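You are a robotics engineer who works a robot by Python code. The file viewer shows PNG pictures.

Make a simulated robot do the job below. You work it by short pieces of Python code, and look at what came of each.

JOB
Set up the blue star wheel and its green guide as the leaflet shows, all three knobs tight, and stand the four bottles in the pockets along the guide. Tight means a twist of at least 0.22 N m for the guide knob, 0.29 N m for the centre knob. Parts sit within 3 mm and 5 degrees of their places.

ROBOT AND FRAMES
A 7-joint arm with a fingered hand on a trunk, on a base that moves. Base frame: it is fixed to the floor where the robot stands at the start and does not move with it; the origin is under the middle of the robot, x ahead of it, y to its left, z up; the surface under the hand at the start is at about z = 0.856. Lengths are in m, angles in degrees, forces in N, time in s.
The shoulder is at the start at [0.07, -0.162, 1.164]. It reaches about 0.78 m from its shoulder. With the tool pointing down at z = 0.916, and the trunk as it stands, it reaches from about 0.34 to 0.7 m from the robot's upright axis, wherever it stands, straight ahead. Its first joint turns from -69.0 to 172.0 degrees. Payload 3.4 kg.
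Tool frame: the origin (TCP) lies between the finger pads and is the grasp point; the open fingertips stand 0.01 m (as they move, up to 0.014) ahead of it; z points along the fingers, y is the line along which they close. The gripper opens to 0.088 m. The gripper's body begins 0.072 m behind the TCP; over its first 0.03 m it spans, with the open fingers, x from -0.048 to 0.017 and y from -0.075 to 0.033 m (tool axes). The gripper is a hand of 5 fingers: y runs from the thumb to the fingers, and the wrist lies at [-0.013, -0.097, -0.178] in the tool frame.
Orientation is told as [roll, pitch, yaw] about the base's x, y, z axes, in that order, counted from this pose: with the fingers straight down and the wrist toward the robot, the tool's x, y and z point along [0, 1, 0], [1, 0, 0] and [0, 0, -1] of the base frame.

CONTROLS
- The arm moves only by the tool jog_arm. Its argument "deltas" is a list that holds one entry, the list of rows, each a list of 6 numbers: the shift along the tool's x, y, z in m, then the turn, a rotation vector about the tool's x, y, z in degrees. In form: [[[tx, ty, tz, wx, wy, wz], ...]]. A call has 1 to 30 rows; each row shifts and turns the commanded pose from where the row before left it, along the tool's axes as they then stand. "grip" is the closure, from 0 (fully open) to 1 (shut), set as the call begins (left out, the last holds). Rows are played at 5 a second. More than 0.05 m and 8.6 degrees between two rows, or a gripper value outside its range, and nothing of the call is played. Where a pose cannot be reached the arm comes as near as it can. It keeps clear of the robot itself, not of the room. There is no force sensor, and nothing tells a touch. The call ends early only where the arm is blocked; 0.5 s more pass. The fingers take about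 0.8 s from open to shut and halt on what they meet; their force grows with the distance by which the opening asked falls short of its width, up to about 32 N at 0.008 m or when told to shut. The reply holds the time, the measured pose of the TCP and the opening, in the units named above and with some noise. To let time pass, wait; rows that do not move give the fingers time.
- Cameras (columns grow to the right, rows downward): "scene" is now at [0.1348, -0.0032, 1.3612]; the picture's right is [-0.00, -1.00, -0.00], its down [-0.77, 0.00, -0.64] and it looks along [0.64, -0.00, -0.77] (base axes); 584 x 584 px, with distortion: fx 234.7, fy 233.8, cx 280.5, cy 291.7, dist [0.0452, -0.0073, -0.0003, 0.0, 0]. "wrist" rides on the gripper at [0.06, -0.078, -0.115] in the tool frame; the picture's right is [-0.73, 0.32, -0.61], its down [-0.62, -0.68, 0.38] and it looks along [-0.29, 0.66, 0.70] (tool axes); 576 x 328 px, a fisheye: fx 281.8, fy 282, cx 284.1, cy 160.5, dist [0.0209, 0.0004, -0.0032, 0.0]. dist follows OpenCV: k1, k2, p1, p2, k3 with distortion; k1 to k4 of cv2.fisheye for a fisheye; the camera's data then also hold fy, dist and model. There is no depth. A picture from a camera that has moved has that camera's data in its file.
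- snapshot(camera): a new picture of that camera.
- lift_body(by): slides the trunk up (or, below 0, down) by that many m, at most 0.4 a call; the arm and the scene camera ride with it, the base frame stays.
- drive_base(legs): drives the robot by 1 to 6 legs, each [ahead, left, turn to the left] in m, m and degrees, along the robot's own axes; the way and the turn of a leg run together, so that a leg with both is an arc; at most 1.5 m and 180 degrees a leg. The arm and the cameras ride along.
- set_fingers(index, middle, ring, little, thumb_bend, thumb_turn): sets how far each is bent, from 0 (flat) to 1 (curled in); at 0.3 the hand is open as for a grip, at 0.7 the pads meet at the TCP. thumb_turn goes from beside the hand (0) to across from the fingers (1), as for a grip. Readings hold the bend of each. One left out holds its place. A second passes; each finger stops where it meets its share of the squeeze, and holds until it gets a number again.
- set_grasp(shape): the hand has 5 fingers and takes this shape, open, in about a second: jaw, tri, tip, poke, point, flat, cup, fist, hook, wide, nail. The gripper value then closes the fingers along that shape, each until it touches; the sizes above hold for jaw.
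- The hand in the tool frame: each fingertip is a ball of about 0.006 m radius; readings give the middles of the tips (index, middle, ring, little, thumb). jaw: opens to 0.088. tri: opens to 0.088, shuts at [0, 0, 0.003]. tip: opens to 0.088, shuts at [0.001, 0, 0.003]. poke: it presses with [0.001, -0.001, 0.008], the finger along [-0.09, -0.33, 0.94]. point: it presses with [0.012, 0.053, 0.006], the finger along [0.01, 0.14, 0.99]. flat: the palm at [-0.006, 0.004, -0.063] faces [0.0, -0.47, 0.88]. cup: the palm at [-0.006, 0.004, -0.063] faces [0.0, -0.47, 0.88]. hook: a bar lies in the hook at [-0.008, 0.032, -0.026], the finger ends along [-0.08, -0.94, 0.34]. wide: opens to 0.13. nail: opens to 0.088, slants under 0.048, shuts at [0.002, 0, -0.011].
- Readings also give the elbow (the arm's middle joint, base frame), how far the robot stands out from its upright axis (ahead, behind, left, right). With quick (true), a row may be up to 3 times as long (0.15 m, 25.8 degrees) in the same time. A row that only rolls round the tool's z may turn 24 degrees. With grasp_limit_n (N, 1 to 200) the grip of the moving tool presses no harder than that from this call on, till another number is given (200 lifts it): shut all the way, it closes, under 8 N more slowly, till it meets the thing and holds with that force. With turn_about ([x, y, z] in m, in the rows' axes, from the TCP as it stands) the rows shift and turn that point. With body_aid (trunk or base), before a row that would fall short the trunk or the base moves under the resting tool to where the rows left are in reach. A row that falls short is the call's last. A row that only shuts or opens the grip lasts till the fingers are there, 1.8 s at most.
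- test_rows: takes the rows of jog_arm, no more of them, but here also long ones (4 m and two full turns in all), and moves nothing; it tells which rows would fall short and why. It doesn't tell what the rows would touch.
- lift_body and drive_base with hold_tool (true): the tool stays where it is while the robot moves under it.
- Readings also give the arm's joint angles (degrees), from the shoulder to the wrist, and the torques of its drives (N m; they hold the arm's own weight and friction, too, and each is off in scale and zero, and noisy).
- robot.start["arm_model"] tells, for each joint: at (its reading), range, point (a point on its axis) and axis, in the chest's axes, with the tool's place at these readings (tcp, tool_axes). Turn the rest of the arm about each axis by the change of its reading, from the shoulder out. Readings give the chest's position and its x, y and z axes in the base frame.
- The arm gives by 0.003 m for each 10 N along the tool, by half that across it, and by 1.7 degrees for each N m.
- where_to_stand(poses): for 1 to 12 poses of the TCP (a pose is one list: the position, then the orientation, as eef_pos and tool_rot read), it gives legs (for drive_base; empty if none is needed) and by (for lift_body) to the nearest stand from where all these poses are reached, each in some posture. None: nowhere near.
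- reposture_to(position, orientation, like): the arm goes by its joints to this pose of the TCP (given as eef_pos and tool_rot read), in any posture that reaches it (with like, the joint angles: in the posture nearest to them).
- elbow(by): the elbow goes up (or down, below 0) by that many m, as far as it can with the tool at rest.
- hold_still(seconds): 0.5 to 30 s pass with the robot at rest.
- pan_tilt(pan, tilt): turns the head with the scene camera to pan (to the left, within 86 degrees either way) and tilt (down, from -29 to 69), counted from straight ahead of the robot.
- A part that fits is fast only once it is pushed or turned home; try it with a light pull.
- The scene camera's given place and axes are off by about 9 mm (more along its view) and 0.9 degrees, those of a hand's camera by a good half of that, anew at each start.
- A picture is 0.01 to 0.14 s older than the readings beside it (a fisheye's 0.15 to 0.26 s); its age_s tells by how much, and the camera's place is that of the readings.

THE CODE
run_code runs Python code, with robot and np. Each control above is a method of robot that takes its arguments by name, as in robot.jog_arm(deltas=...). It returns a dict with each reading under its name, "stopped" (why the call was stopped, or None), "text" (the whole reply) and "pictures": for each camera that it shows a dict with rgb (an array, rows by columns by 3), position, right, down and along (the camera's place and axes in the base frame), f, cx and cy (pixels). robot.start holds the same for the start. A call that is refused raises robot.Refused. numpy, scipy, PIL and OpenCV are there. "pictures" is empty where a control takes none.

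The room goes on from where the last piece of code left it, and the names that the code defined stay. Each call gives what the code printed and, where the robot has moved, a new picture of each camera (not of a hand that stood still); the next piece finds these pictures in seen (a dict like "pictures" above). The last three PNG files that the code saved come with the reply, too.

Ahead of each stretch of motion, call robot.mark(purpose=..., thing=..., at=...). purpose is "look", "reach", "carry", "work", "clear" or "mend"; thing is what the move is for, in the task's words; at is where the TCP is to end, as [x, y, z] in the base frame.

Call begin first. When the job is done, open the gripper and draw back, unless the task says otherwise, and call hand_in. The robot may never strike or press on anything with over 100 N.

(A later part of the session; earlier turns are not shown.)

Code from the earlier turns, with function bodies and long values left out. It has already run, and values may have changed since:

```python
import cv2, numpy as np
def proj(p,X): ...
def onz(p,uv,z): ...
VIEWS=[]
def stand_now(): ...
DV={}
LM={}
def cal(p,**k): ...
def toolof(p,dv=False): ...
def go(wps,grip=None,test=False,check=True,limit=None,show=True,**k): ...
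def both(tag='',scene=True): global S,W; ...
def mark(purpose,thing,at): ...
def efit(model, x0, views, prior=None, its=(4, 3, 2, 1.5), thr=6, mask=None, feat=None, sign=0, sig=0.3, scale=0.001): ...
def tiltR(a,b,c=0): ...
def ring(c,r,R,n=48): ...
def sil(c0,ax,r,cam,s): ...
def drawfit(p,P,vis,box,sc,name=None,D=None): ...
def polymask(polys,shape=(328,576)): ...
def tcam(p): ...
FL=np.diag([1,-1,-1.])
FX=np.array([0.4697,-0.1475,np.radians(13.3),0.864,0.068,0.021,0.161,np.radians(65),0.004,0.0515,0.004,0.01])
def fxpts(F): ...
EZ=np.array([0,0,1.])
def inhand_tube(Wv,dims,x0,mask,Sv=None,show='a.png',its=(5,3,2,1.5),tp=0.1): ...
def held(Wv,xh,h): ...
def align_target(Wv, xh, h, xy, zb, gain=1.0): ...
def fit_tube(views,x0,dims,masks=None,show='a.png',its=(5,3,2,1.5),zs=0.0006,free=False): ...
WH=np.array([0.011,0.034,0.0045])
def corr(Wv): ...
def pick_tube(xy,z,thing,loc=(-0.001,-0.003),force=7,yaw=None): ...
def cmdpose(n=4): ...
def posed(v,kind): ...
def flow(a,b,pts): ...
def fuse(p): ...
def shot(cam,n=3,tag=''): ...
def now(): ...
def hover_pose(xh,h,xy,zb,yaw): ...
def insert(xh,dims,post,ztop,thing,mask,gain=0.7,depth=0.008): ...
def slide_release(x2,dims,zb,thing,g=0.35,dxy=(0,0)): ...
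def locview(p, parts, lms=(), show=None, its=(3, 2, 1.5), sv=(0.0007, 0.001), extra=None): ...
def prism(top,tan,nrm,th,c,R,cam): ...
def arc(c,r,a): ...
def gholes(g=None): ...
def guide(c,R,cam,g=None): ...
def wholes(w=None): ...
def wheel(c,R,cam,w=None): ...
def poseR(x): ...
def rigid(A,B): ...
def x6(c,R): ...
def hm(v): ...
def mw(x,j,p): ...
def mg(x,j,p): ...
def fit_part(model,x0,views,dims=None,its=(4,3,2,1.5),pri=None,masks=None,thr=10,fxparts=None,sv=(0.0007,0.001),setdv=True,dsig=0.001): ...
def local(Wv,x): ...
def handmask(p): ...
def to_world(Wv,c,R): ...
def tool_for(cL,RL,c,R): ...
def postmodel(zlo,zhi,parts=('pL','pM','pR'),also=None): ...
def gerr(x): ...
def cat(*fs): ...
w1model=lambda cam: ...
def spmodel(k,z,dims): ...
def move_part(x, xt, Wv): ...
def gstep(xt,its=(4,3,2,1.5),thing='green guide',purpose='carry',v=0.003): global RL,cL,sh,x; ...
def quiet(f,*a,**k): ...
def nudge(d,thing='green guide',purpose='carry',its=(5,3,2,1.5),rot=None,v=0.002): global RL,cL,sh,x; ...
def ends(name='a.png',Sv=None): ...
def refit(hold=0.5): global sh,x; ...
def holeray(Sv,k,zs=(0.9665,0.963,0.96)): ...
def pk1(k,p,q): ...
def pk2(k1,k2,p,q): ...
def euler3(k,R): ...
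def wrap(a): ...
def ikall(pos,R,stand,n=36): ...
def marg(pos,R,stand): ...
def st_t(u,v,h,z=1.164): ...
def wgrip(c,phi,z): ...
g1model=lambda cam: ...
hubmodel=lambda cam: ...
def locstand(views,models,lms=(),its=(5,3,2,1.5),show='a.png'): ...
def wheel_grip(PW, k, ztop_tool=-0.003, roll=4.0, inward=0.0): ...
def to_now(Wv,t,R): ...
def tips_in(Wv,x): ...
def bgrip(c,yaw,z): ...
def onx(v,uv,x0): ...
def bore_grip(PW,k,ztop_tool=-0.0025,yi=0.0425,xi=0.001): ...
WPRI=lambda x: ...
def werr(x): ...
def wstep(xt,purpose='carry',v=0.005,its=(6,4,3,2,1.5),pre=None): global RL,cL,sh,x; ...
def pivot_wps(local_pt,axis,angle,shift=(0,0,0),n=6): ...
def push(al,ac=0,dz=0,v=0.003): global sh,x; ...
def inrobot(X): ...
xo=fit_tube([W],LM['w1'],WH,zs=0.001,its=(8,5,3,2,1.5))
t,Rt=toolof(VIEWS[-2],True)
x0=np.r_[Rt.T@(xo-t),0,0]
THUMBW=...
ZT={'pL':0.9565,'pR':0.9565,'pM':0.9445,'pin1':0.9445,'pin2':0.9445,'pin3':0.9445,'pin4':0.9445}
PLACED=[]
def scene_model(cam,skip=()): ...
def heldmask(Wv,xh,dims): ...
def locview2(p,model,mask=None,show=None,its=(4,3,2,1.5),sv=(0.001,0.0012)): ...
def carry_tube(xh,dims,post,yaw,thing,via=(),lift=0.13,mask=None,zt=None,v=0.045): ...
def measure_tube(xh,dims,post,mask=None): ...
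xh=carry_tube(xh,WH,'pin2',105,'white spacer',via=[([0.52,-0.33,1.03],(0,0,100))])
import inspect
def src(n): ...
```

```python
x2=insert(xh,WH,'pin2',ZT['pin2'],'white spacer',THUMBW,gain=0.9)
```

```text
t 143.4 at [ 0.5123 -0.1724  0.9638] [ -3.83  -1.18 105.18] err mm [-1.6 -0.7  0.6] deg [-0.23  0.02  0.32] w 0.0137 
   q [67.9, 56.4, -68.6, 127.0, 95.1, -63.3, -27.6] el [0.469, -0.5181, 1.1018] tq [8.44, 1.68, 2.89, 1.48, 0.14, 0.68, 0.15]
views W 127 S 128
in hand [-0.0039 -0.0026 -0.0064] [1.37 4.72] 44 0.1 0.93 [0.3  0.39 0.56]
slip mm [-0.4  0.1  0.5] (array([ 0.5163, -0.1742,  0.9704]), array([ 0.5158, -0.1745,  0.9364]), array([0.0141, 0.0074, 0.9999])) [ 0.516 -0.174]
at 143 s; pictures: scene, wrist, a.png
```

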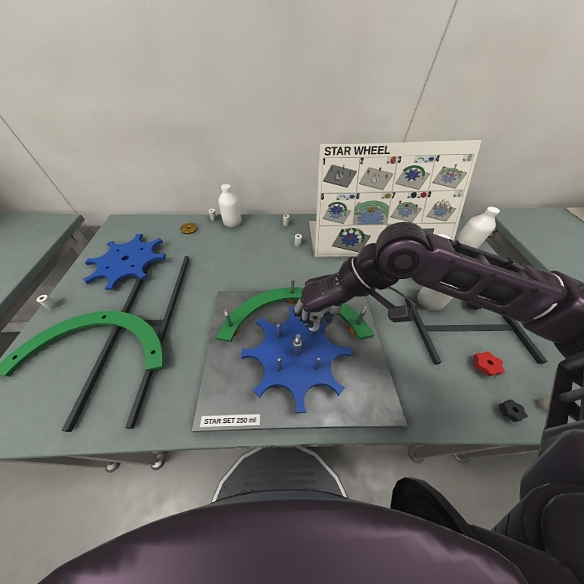

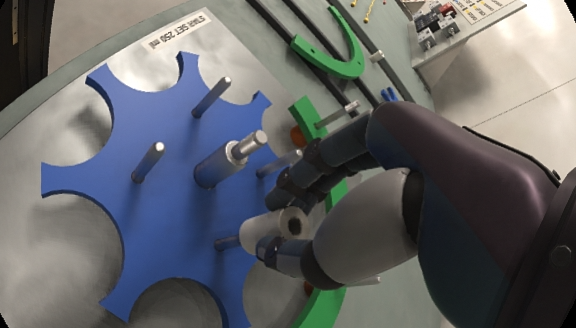

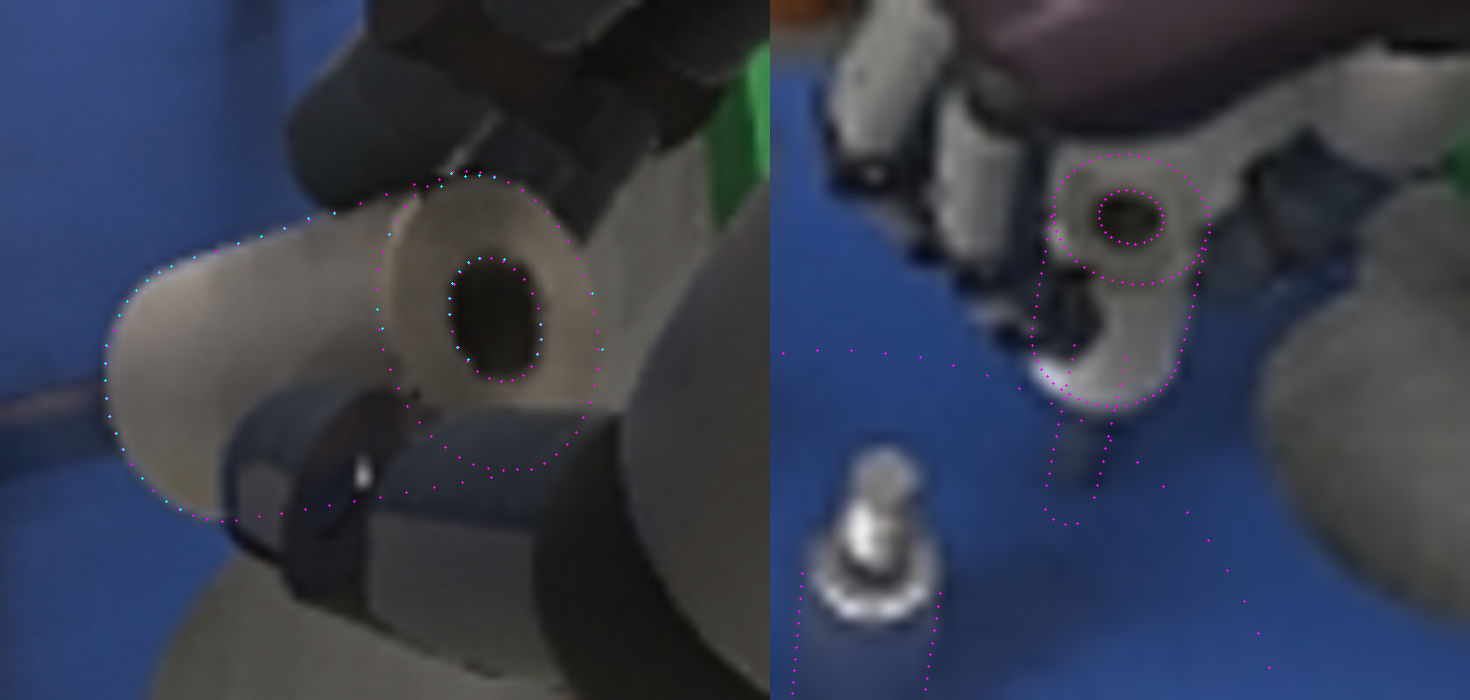

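```python
slide_release(x2,WH,0.8985,'white spacer',g=0.45); PLACED.append('pin2')
xs=fit_tube([W],np.r_[fxpts(FX)['pin2'],0.9295],WH,zs=0.003)
```

```text
grip 0.45 w 0.0495 tips [[0.0081, 0.0299, 0.0036], [-0.0075, 0.0296, 0.0027], [-0.0218, -0.0062, -0.0471], [-0.0307, -0.007, -0.0528], [0.0001, -0.0322, 0.0024]] bend [0.48, 0.49, 0.95, 0.97, 0.46, 1.0] None
views W 129 S 128
tube [ 0.516  -0.1752  0.9314] 82 0.17 0.95 [0.09 0.15 0.21]
at 146 s; pictures: scene, wrist, a.png
```

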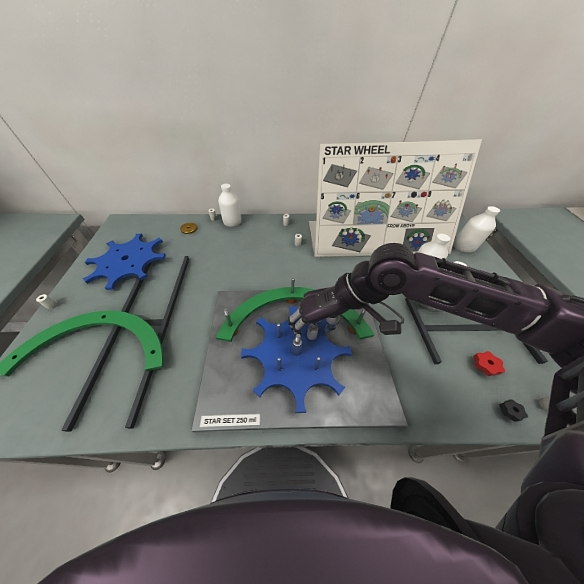

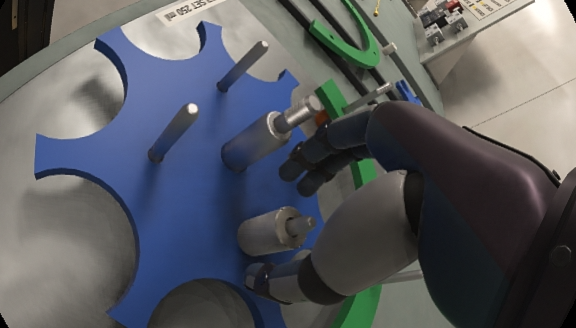

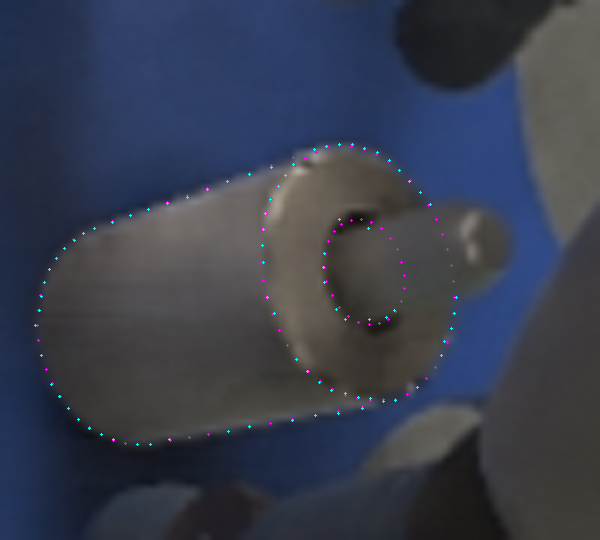

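```python
locview2(W,scene_model)
xs=fit_tube([W],np.r_[fxpts(FX)['pin2'],0.9295],WH,zs=0.003,show=None)
print(LM['w2'],LM['w3'])
st=stand_now()
for yaw in (0,15,30,45,60): print(yaw,marg(np.r_[LM['w2'][:2],0.88],(0,0,yaw),st),marg(np.r_[LM['w2'][:2],0.93],(0,0,yaw),st),marg(np.r_[LM['w2'][:2],1.01],(0,0,yaw),st))
for yaw in (45,60,75,90,105): print(yaw,marg(np.r_[fxpts(FX)['pR'],0.925],(0,0,yaw),st),marg(np.r_[fxpts(FX)['pR'],1.0],(0,0,yaw),st),marg(np.r_[fxpts(FX)['pM'],0.925],(0,0,yaw),st),marg(np.r_[fxpts(FX)['pM'],1.0],(0,0,yaw),st))
p,R=now(); tg=np.r_[LM['w2'][:2],0.93]
wps=[(p+[0,0,0.075],R),(np.r_[tg[:2],1.0],(0,0,35)),(tg,(0,0,35))]
go(wps,test=True,v=0.045)
```

```text
loc 129 [-0.69  0.34 -0.31  0.02 -0.01 -0.07] 239 0.19 0.97 [0.1  0.09 0.12]
tube [ 0.5154 -0.175   0.9312] 80 0.18 0.93 [0.1  0.16 0.22]
[ 0.4871 -0.6353  0.8868] [ 0.7943 -0.6221  0.8864]
0 28 25 20
15 28 23 20
30 29 26 22
45 29 25 17
60 20 16 11
45 11 10 31 29
60 17 15 35 34
75 23 21 40 36
90 29 27 38 34
105 24 18 31 25
16 rows: every row is in reach
at 146 s; pictures: scene, wrist
```

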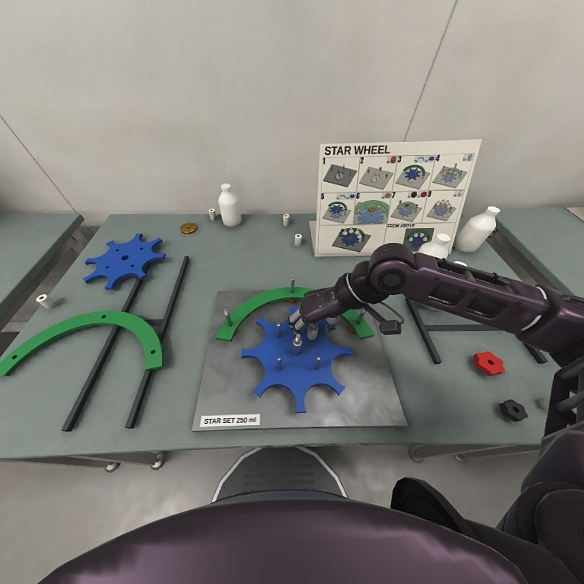

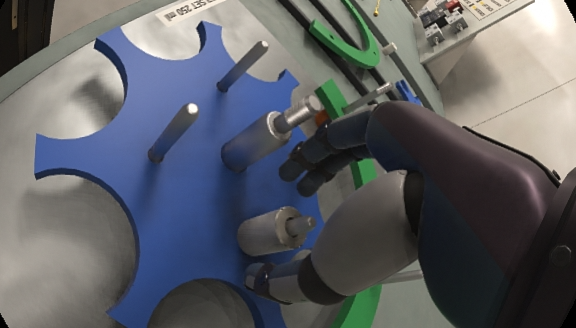

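```python
mark('reach','white spacer',tg)
go(wps,v=0.045); both('w2 hover',False)
xo=fit_tube([W],np.r_[LM['w2'][:2],0.887],WH,masks=[hm(W)],its=(8,5,3,2,1.5))
```

```text
t 150.6 at [ 0.4858 -0.6356  0.9296] [-0.19 -0.16 34.87] err mm [-1.2 -0.3 -0.4] deg [-0.06 -0.24 -0.13] w 0.0495 
   q [73.8, 120.4, -95.7, 98.2, 131.1, -47.1, -64.7] el [0.1741, -0.6223, 1.1975] tq [-1.61, 3.27, 3.23, -0.52, 0.43, 0.2, 0.15]
views W 130 S 128
tube [ 0.4873 -0.6363  0.8871] 89 0.11 0.97 [0.19 0.04 0.32]
at 151 s; pictures: scene, wrist, a.png
```

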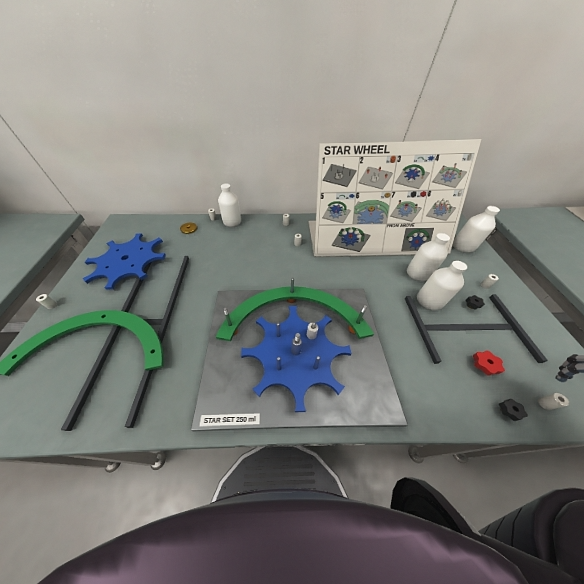

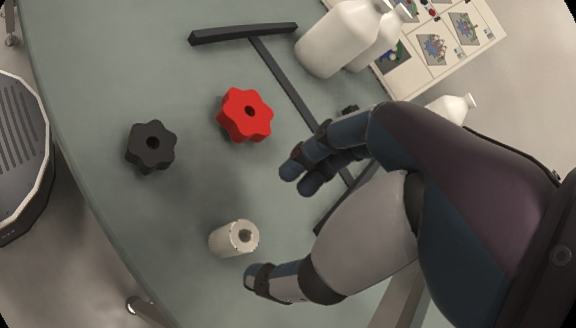

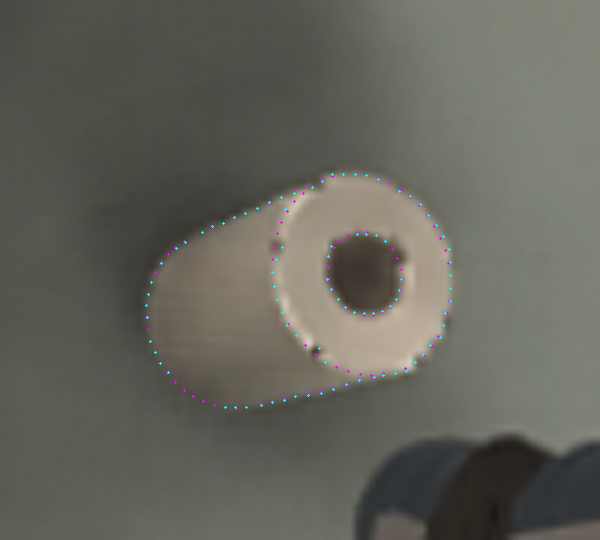

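```python
VK=W
pick_tube(xo[:2],0.880,'white spacer',loc=(-0.0005,-0.002),force=5)
xh=inhand_tube(W,WH,[-0.001,-0.003,-0.006,0,0],THUMBW)
```

```text
t 151.7 at [ 0.489  -0.6348  0.8781] [-0.15 -0.1  34.97] err mm [ 0.4 -0.  -1.9] deg [-0.07 -0.17  0.1 ] w 0.0495 
   q [78.0, 116.3, -107.1, 95.1, 133.3, -40.8, -70.7] el [0.1929, -0.6278, 1.176] tq [-0.39, 3.39, 2.75, -0.43, 0.45, 0.15, 0.04]
views W 131 S 128
grip 1.0 w 0.0125 tips [[0.0077, 0.0125, 0.0033], [-0.0078, 0.0122, 0.0027], [-0.0214, -0.0053, -0.0499], [-0.0305, -0.0058, -0.0555], [0.0002, -0.0154, 0.0027]] bend [0.64, 0.65, 0.98, 0.99, 0.63, 1.0] None
views W 132 S 128
in hand [-0.0002 -0.002  -0.0086] [0.59 0.98] 50 0.2 0.9 [0.26 0.29 0.47]
at 154 s; pictures: scene, wrist, a.png
```

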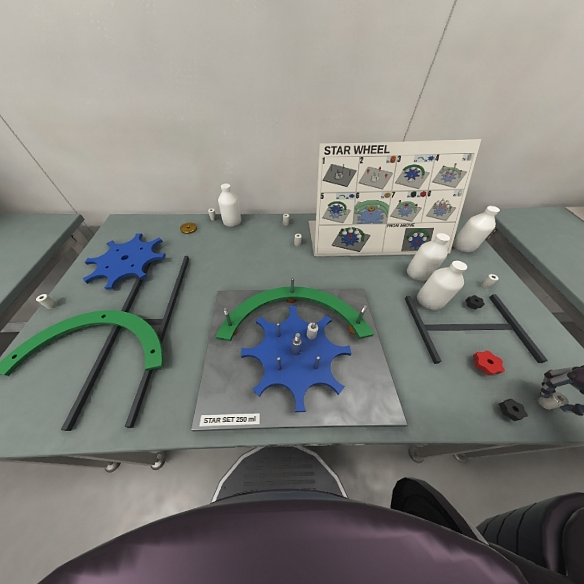

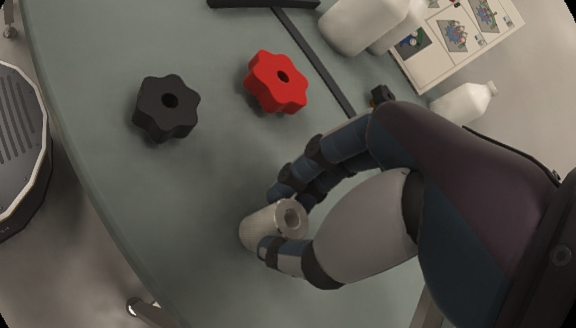

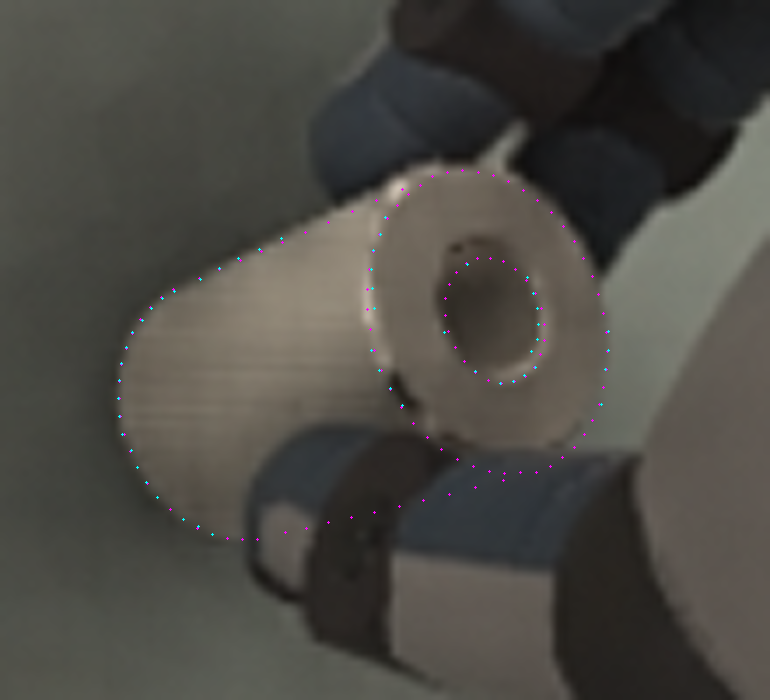

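```python
xh=carry_tube(xh,WH,'pR',85,'white spacer',lift=0.14)
```

```text
t 158.0 at [ 0.574  -0.2697  0.9966] [ 0.04 -0.28 85.  ] err mm [2.2 2.1 1.7] deg [ 0.28  0.01 -0.  ] w 0.0125 
   q [65.5, 70.2, -58.3, 118.2, 103.6, -67.9, -27.9] el [0.4234, -0.5699, 1.128] tq [7.16, 3.64, 3.17, 0.7, 0.29, 0.58, 0.11]
views W 133 S 134
in hand [ 0.0002 -0.0014 -0.0084] [ 1.68 -0.16] 47 0.06 0.98 [0.2  0.24 0.38]
loc 133 [ 0.68  0.19 -0.72 -0.01  0.05 -0.12] 450 0.12 0.96 [0.2  0.13 0.19]
in hand [ 0.0003 -0.0015 -0.0085] [ 1.61 -0.21] 47 0.08 0.98 [0.21 0.25 0.39]
off mm [2.44 1.84] bottom 0.9703 axis [-0.0001  0.0236  0.9997]
at 158 s; pictures: scene, wrist, b.png, a.png
```

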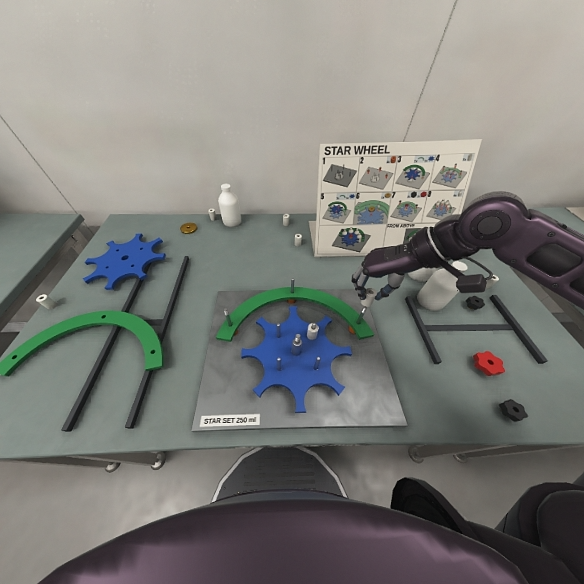

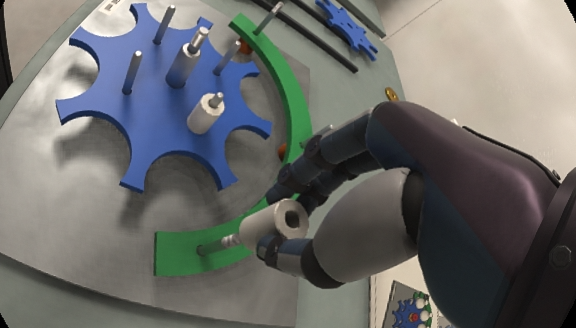

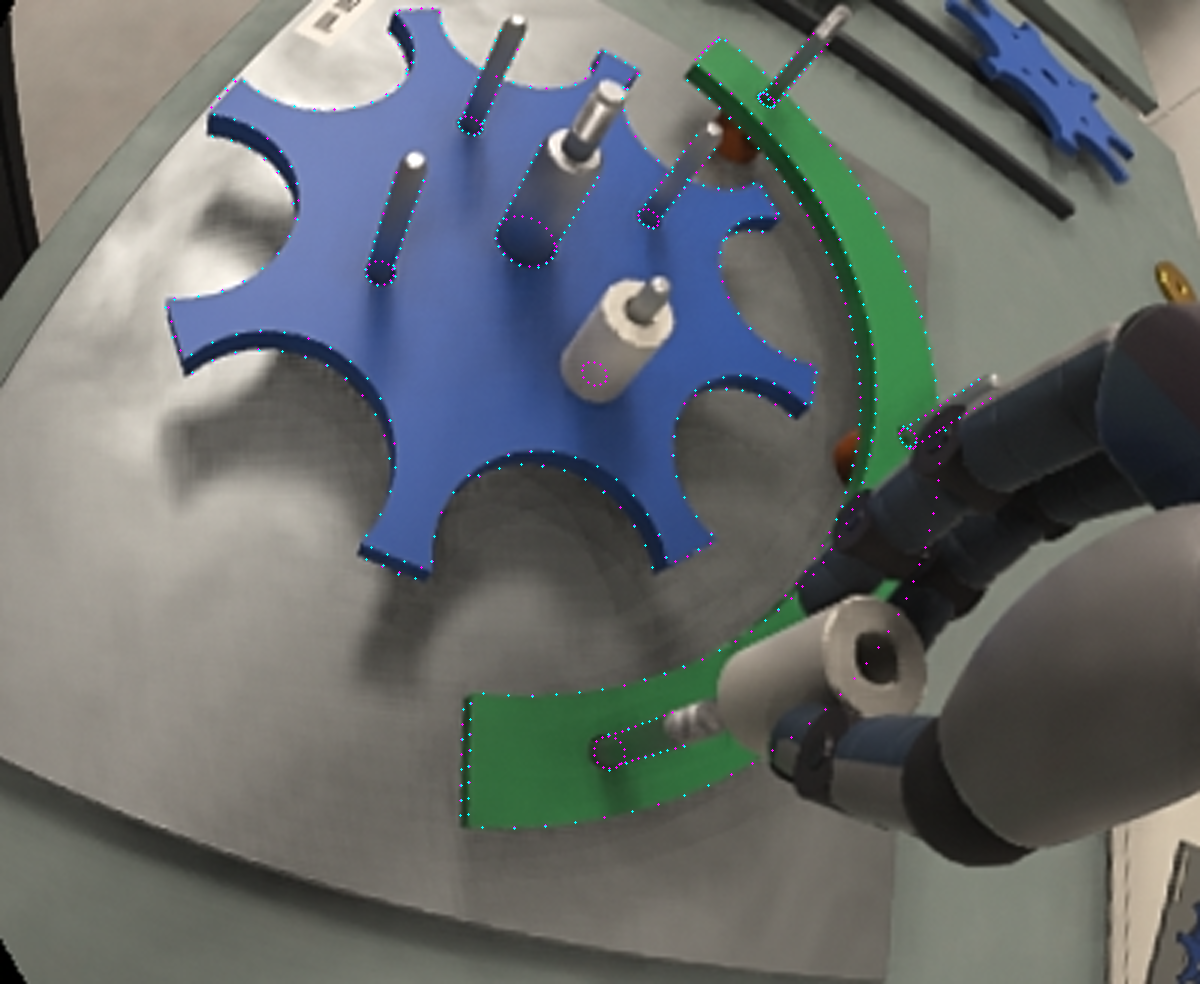

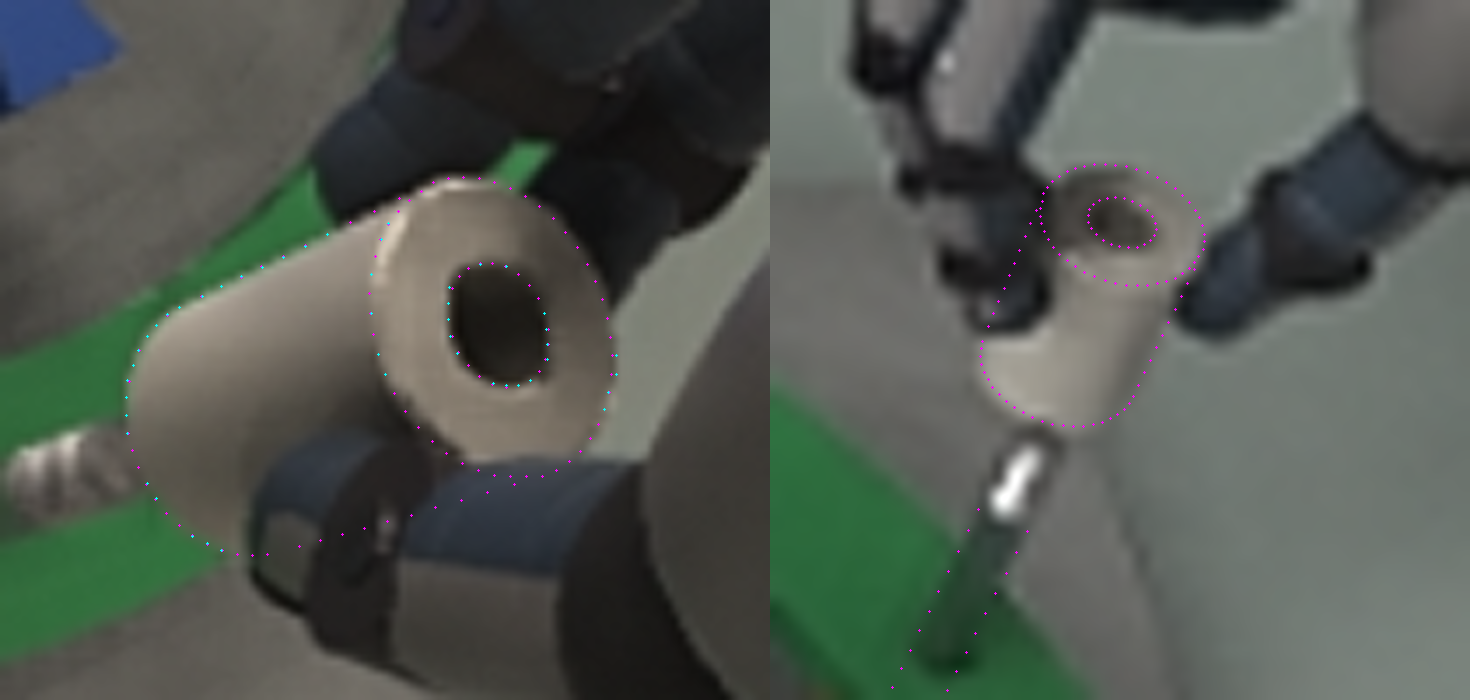

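```python
x2=insert(xh,WH,'pR',ZT['pR'],'white spacer',THUMBW,gain=0.8)
```

```text
t 159.4 at [ 0.5705 -0.2737  0.975 ] [ 0.49 -1.19 84.93] err mm [-1.1 -1.7  0.1] deg [-0.14  0.37 -0.05] w 0.0126 
   q [61.8, 71.6, -59.1, 118.5, 103.1, -64.1, -30.6] el [0.4115, -0.576, 1.1217] tq [6.9, 4.66, 2.88, 1.21, 0.2, 0.49, 0.07]
views W 135 S 136
in hand [ 0.0006 -0.0018 -0.0088] [ 0.89 -1.5 ] 56 0.1 0.98 [0.25 0.3  0.46]
slip mm [ 0.3 -0.3 -0.3] (array([ 0.5698, -0.2757,  0.9837]), array([ 0.5704, -0.2755,  0.9497]), array([-0.0181, -0.0037,  0.9998])) [ 0.5719 -0.2738]
at 159 s; pictures: scene, wrist, a.png
```

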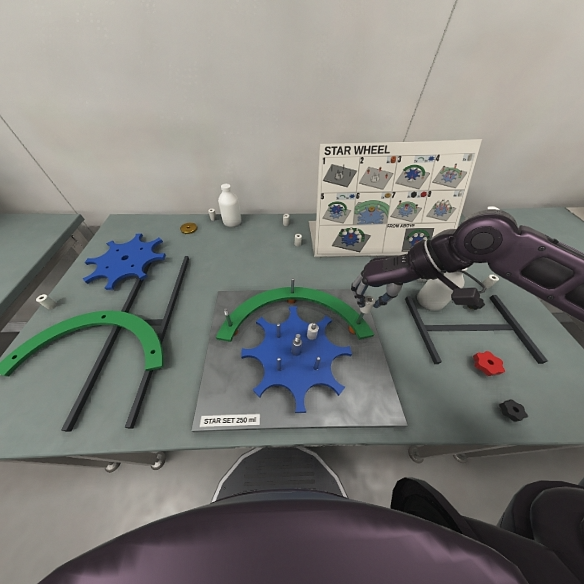

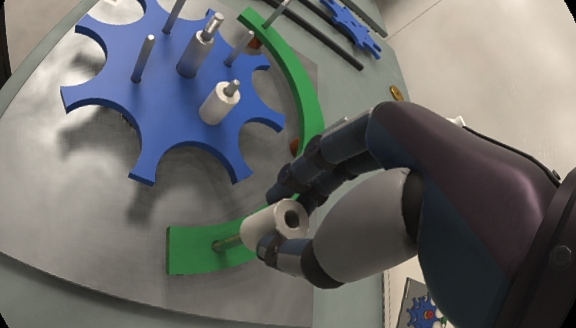

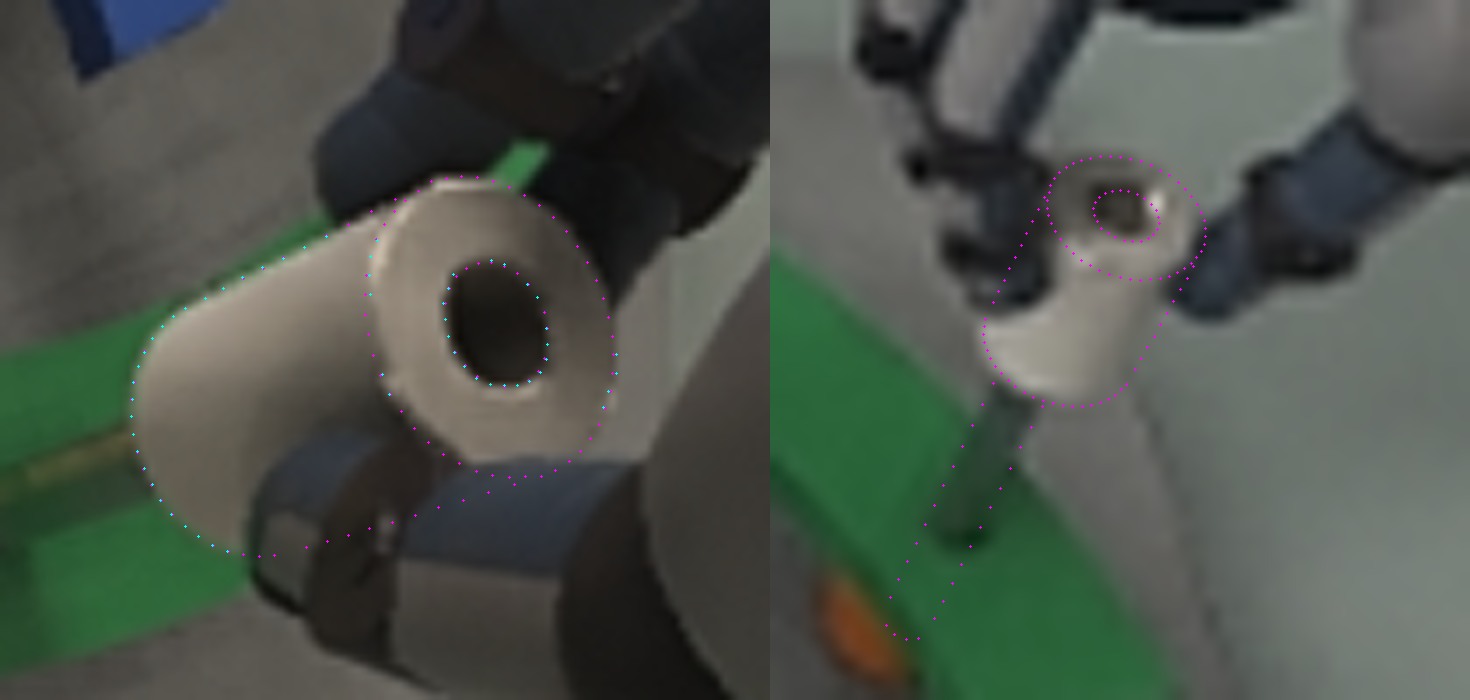

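```python
locview2(W,scene_model,heldmask(W,x2,WH)); print(held(W,x2,WH[1]))
slide_release(x2,WH,0.8985,'white spacer',g=0.45); PLACED.append('pR')
locview2(W,scene_model)
xs=fit_tube([W],np.r_[fxpts(FX)['pR'],0.9305],WH,zs=0.003)
st=stand_now()
for yaw in (-60,-45,-30,-15,0,15): print(yaw,[marg(np.r_[LM['w3'][:2],z],(0,0,yaw),st) for z in (0.88,0.93,1.05)])
```

```text
loc 135 [ 0.77  0.4   0.58 -0.05 -0.   -0.07] 406 0.12 0.96 [0.17 0.11 0.19]
(array([ 0.5707, -0.2754,  0.9843]), array([ 0.5713, -0.2753,  0.9503]), array([-0.0182, -0.0028,  0.9998]))
grip 0.45 w 0.0499 tips [[0.0072, 0.0302, 0.0047], [-0.0063, 0.0291, 0.0031], [-0.0214, -0.0059, -0.048], [-0.0304, -0.0069, -0.0529], [-0.0011, -0.0309, 0.0034]] bend [0.48, 0.48, 0.96, 0.97, 0.47, 1.0] None
views W 137 S 136
loc 137 [-0.73  0.13  0.01 -0.04  0.03 -0.04] 271 0.11 0.98 [0.16 0.09 0.16]
tube [ 0.5708 -0.2752  0.9313] 80 0.15 0.95 [0.12 0.12 0.22]
-60 [37, 38, 30]
-45 [41, 39, 33]
-30 [39, 36, 33]
-15 [40, 37, 27]
0 [26, 34, 24]
15 [-1, -1, -1]
at 162 s; pictures: scene, wrist, a.png
```

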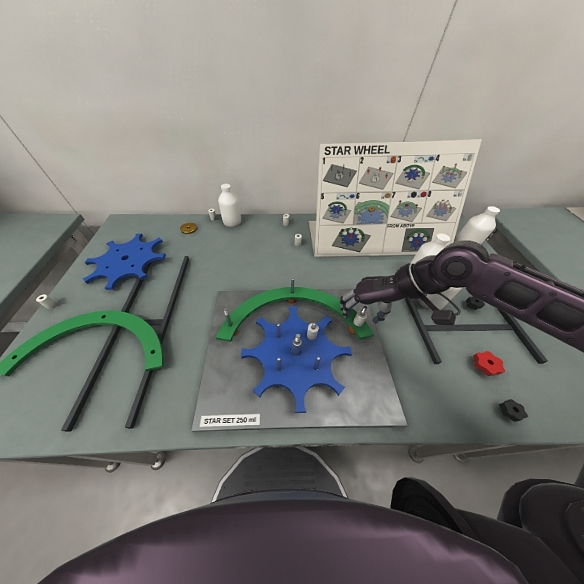

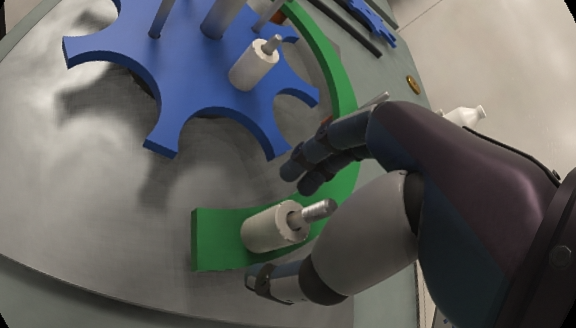

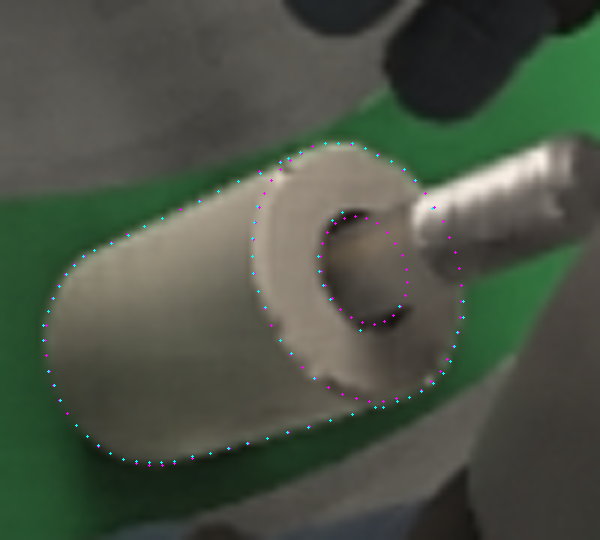

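```python
p,R=now(); tg=np.r_[LM['w3'][:2],0.93]
wps=[(np.r_[p[:2],1.04],R),(np.r_[0.68,-0.48,1.055],(0,0,30)),(np.r_[tg[:2],1.03],(0,0,-8)),(tg,(0,0,-8))]
mark('reach','white spacer',tg)
go(wps,v=0.045); both('w3 hover',False)
xo=fit_tube([W],np.r_[LM['w3'][:2],0.887],WH,masks=[hm(W)],its=(8,5,3,2,1.5))
```

```text
t 167.5 at [ 0.794  -0.6215  0.9297] [ 0.3  -0.21 -7.95] err mm [-0.4  0.6 -0.3] deg [ 0.26 -0.25  0.05] w 0.0499 
   q [64.5, 64.4, -55.4, 45.6, 75.3, -53.2, -1.1] el [0.4394, -0.5503, 1.1102] tq [9.35, 6.19, 2.3, 1.58, 0.02, 0.54, 0.03]
views W 138 S 136
tube [ 0.7942 -0.6238  0.8871] 88 0.17 0.98 [0.13 0.14 0.32]
at 168 s; pictures: scene, wrist, a.png
```

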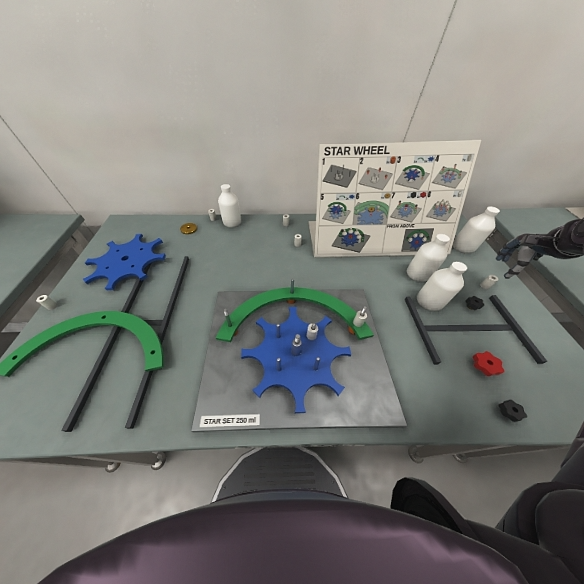

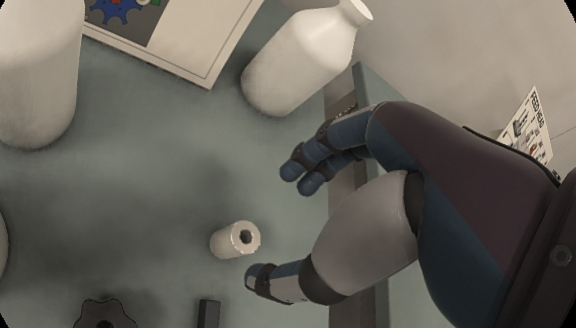

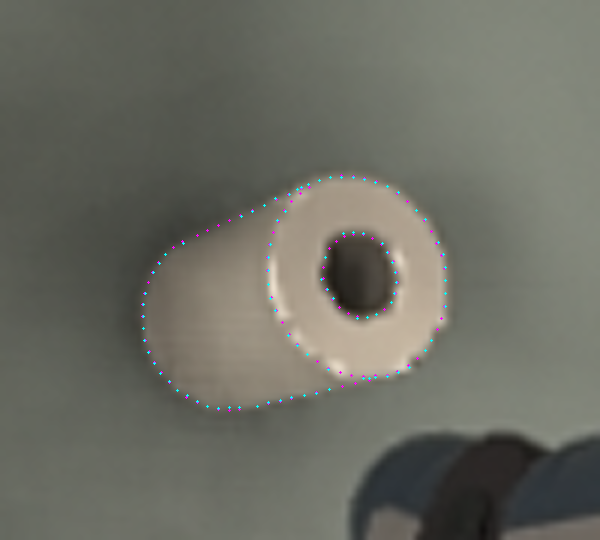

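```python
VB3=W
print('rail end',onz(cal(W),np.array([[210,301]]),0.867))
pick_tube(xo[:2],0.881,'white spacer',loc=(-0.0005,-0.002),force=5)
xh=inhand_tube(W,WH,[-0.0005,-0.002,-0.007,0,0],THUMBW)
```

```text
rail end [ 0.7502 -0.6229  0.867 ]
t 168.7 at [ 0.7962 -0.6257  0.8807] [-0.29  0.22 -7.92] err mm [-0.1 -2.2 -0.3] deg [-0.26  0.25  0.03] w 0.0499 
   q [60.5, 59.8, -54.1, 37.2, 77.3, -47.7, -6.9] el [0.4527, -0.5354, 1.0938] tq [9.8, 6.19, 1.89, 1.76, 0.07, 0.64, 0.06]
views W 139 S 136
grip 1.0 w 0.0102 tips [[0.007, 0.0096, 0.0042], [-0.008, 0.0114, 0.0045], [-0.0211, -0.0071, -0.0501], [-0.0307, -0.007, -0.0556], [0.0002, -0.0163, 0.0034]] bend [0.65, 0.65, 0.98, 0.99, 0.63, 1.0] None
views W 140 S 136
in hand [ 0.0004 -0.0026 -0.0061] [0.14 0.26] 49 0.15 0.96 [0.25 0.33 0.49]
at 171 s; pictures: scene, wrist, a.png
```

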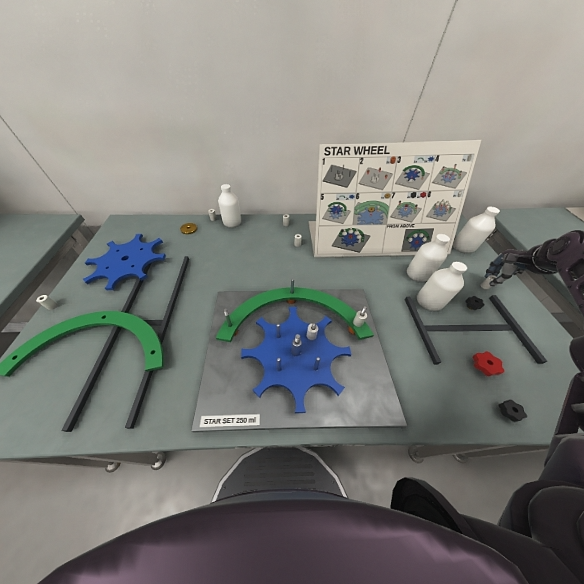

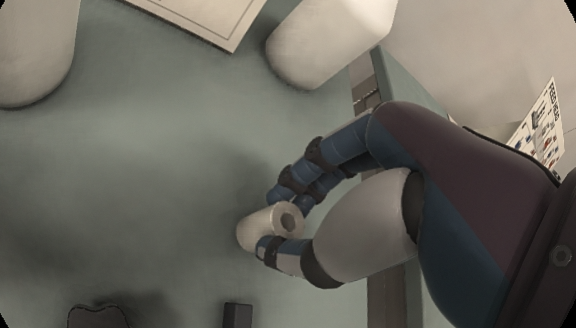

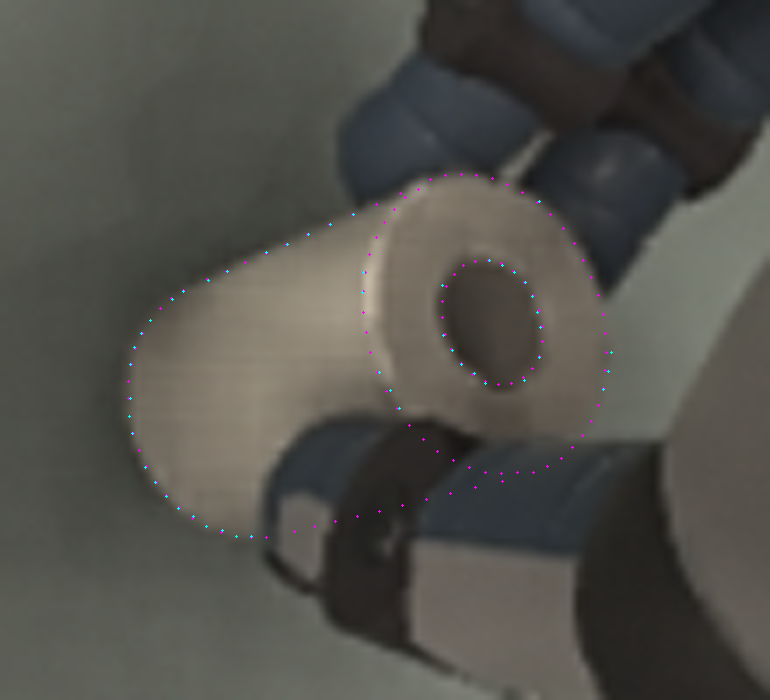

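```python
xh=carry_tube(xh,WH,'pM',62,'white spacer',lift=0.175,via=[(np.r_[0.70,-0.44,1.065],(0,0,20))])
```

```text
t 175.3 at [ 0.6312 -0.1074  0.9875] [-0.05 -0.14 62.09] err mm [0.1 0.5 2.2] deg [ 0.11 -0.11  0.09] w 0.0103 
   q [77.1, 40.8, -72.1, 108.7, 72.5, -66.4, 18.0] el [0.5154, -0.4409, 1.1191] tq [10.84, 1.13, 3.44, 1.35, -0.26, 0.63, 0.14]
views W 141 S 142
in hand [ 0.0001 -0.0025 -0.0059] [ 1.4  -1.17] 55 0.16 0.98 [0.2  0.23 0.38]
loc 141 [-0.45 -0.16  0.91 -0.07  0.04  0.  ] 206 0.14 0.91 [0.26 0.26 0.2 ]
in hand [-0.0001 -0.0024 -0.0057] [ 1.4  -1.07] 59 0.13 0.98 [0.2  0.24 0.38]
off mm [ 0.26 -0.88] bottom 0.9601 axis [-0.0064  0.0297  0.9995]
at 175 s; pictures: scene, wrist, b.png, a.png
```

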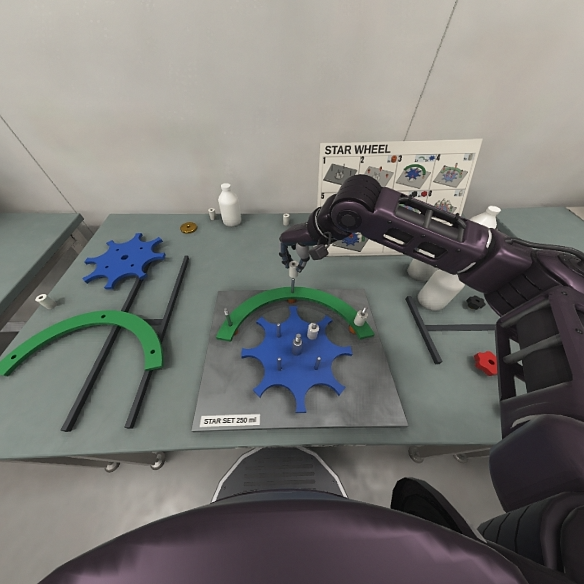

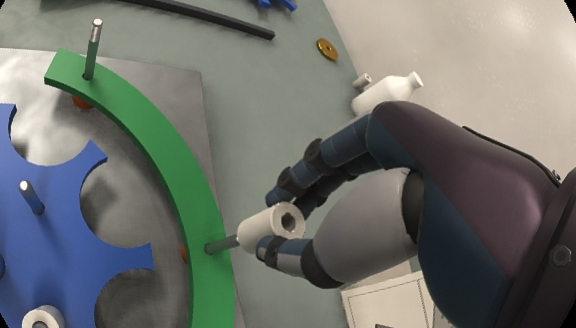

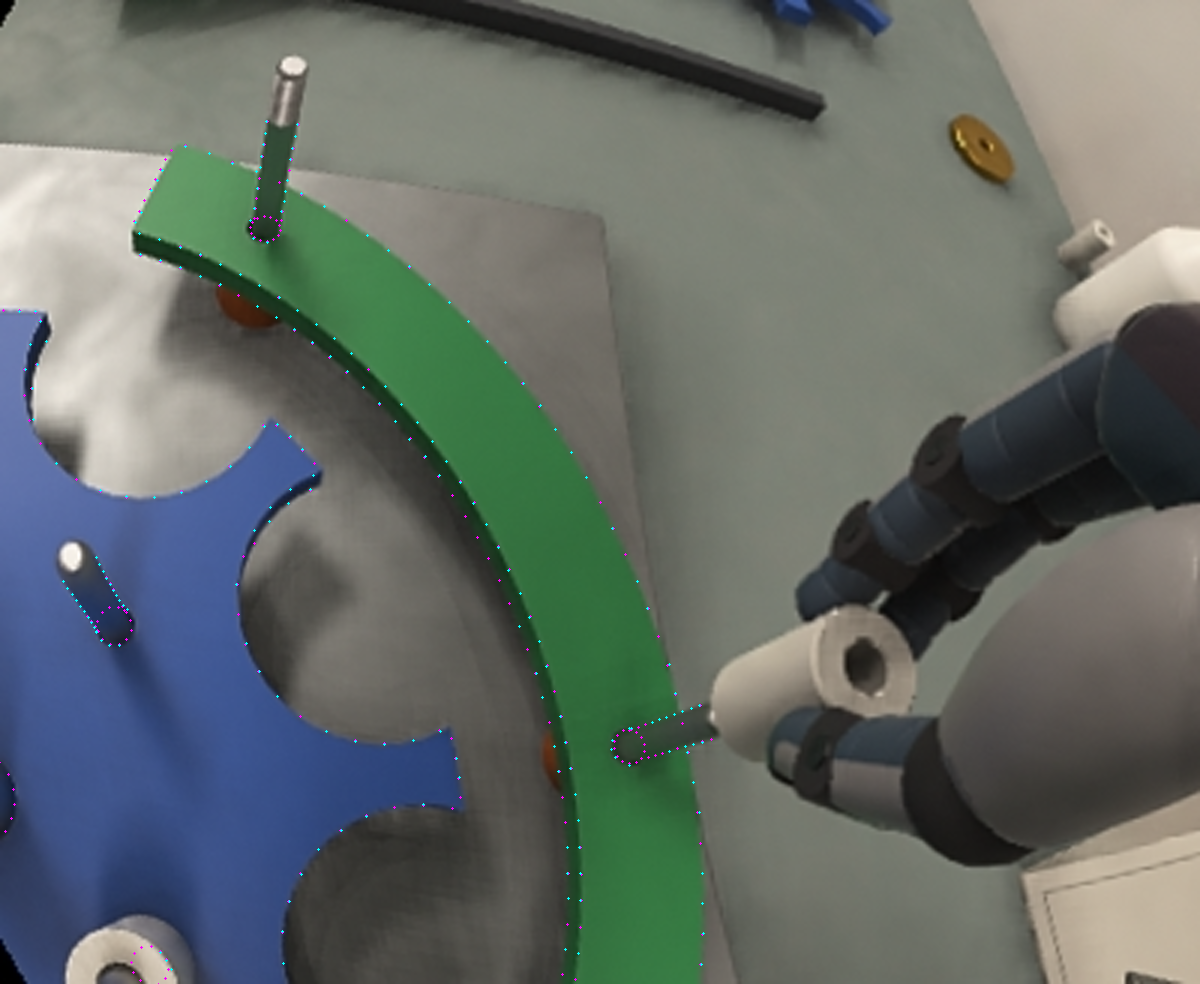

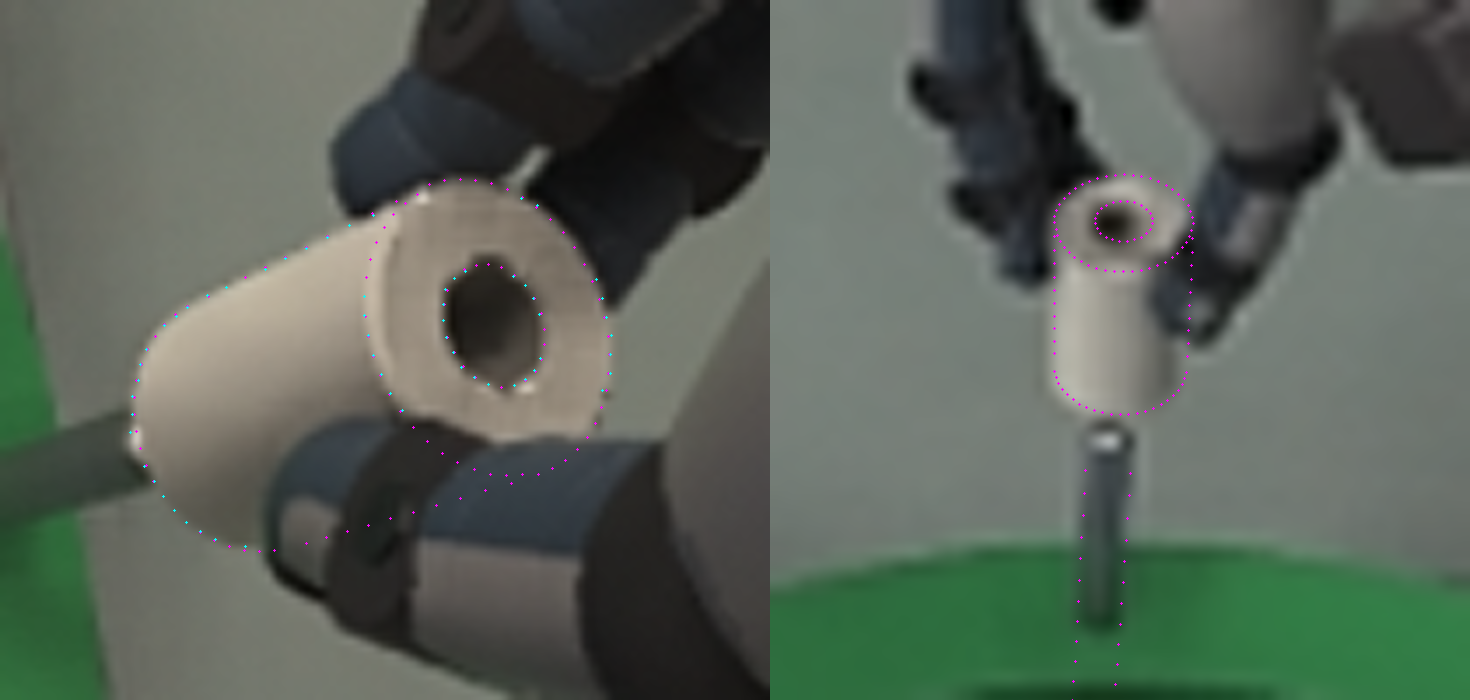

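```python
def put_tube(xh,post,gain=0.8,zb=0.8985,g=0.45):
    x2=insert(xh,WH,post,ZT[post],'white spacer',THUMBW,gain=gain)
    s=(x2-xh)
    if s[2]<-0.0016 or np.hypot(s[3],s[4])>np.radians(4.5): print('NOT ON?'); return x2
    slide_release(x2,WH,zb,'white spacer',g=g); PLACED.append(post)
    locview2(W,scene_model)
    fit_tube([W],np.r_[fxpts(FX)[post],0.9305],WH,zs=0.003,show='b.png'); return x2
x2=put_tube(xh,'pM')
```

```text
t 176.7 at [ 0.6316 -0.1087  0.9638] [ 0.84 -1.02 62.06] err mm [ 0.5 -1.5 -0.2] deg [-0.17  0.08 -0.02] w 0.0103 
   q [73.7, 41.7, -72.6, 108.6, 70.5, -63.0, 17.3] el [0.5136, -0.447, 1.0996] tq [10.85, 1.43, 3.34, 1.27, -0.2, 0.67, 0.06]
views W 143 S 144
in hand [ 0.0001 -0.0027 -0.0062] [ 1.15 -0.79] 56 0.13 0.96 [0.2  0.24 0.38]
slip mm [ 0.2 -0.3 -0.5] (array([ 0.6303, -0.1112,  0.97  ]), array([ 0.6302, -0.1113,  0.936 ]), array([0.0017, 0.0016, 1.    ])) [ 0.6296 -0.11  ]
grip 0.45 w 0.0498 tips [[0.0068, 0.0295, 0.0035], [-0.0067, 0.0303, 0.0036], [-0.022, -0.0063, -0.0479], [-0.0312, -0.0075, -0.0527], [0.0001, -0.0317, 0.0032]] bend [0.48, 0.48, 0.96, 0.97, 0.46, 1.0] None
views W 145 S 144
loc 145 [-1.04  0.65  0.43 -0.05 -0.02 -0.08] 153 0.13 0.94 [0.19 0.16 0.17]
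tube [ 0.6297 -0.1104  0.9309] 67 0.19 0.9 [0.18 0.08 0.27]
at 179 s; pictures: scene, wrist, a.png, b.png
```

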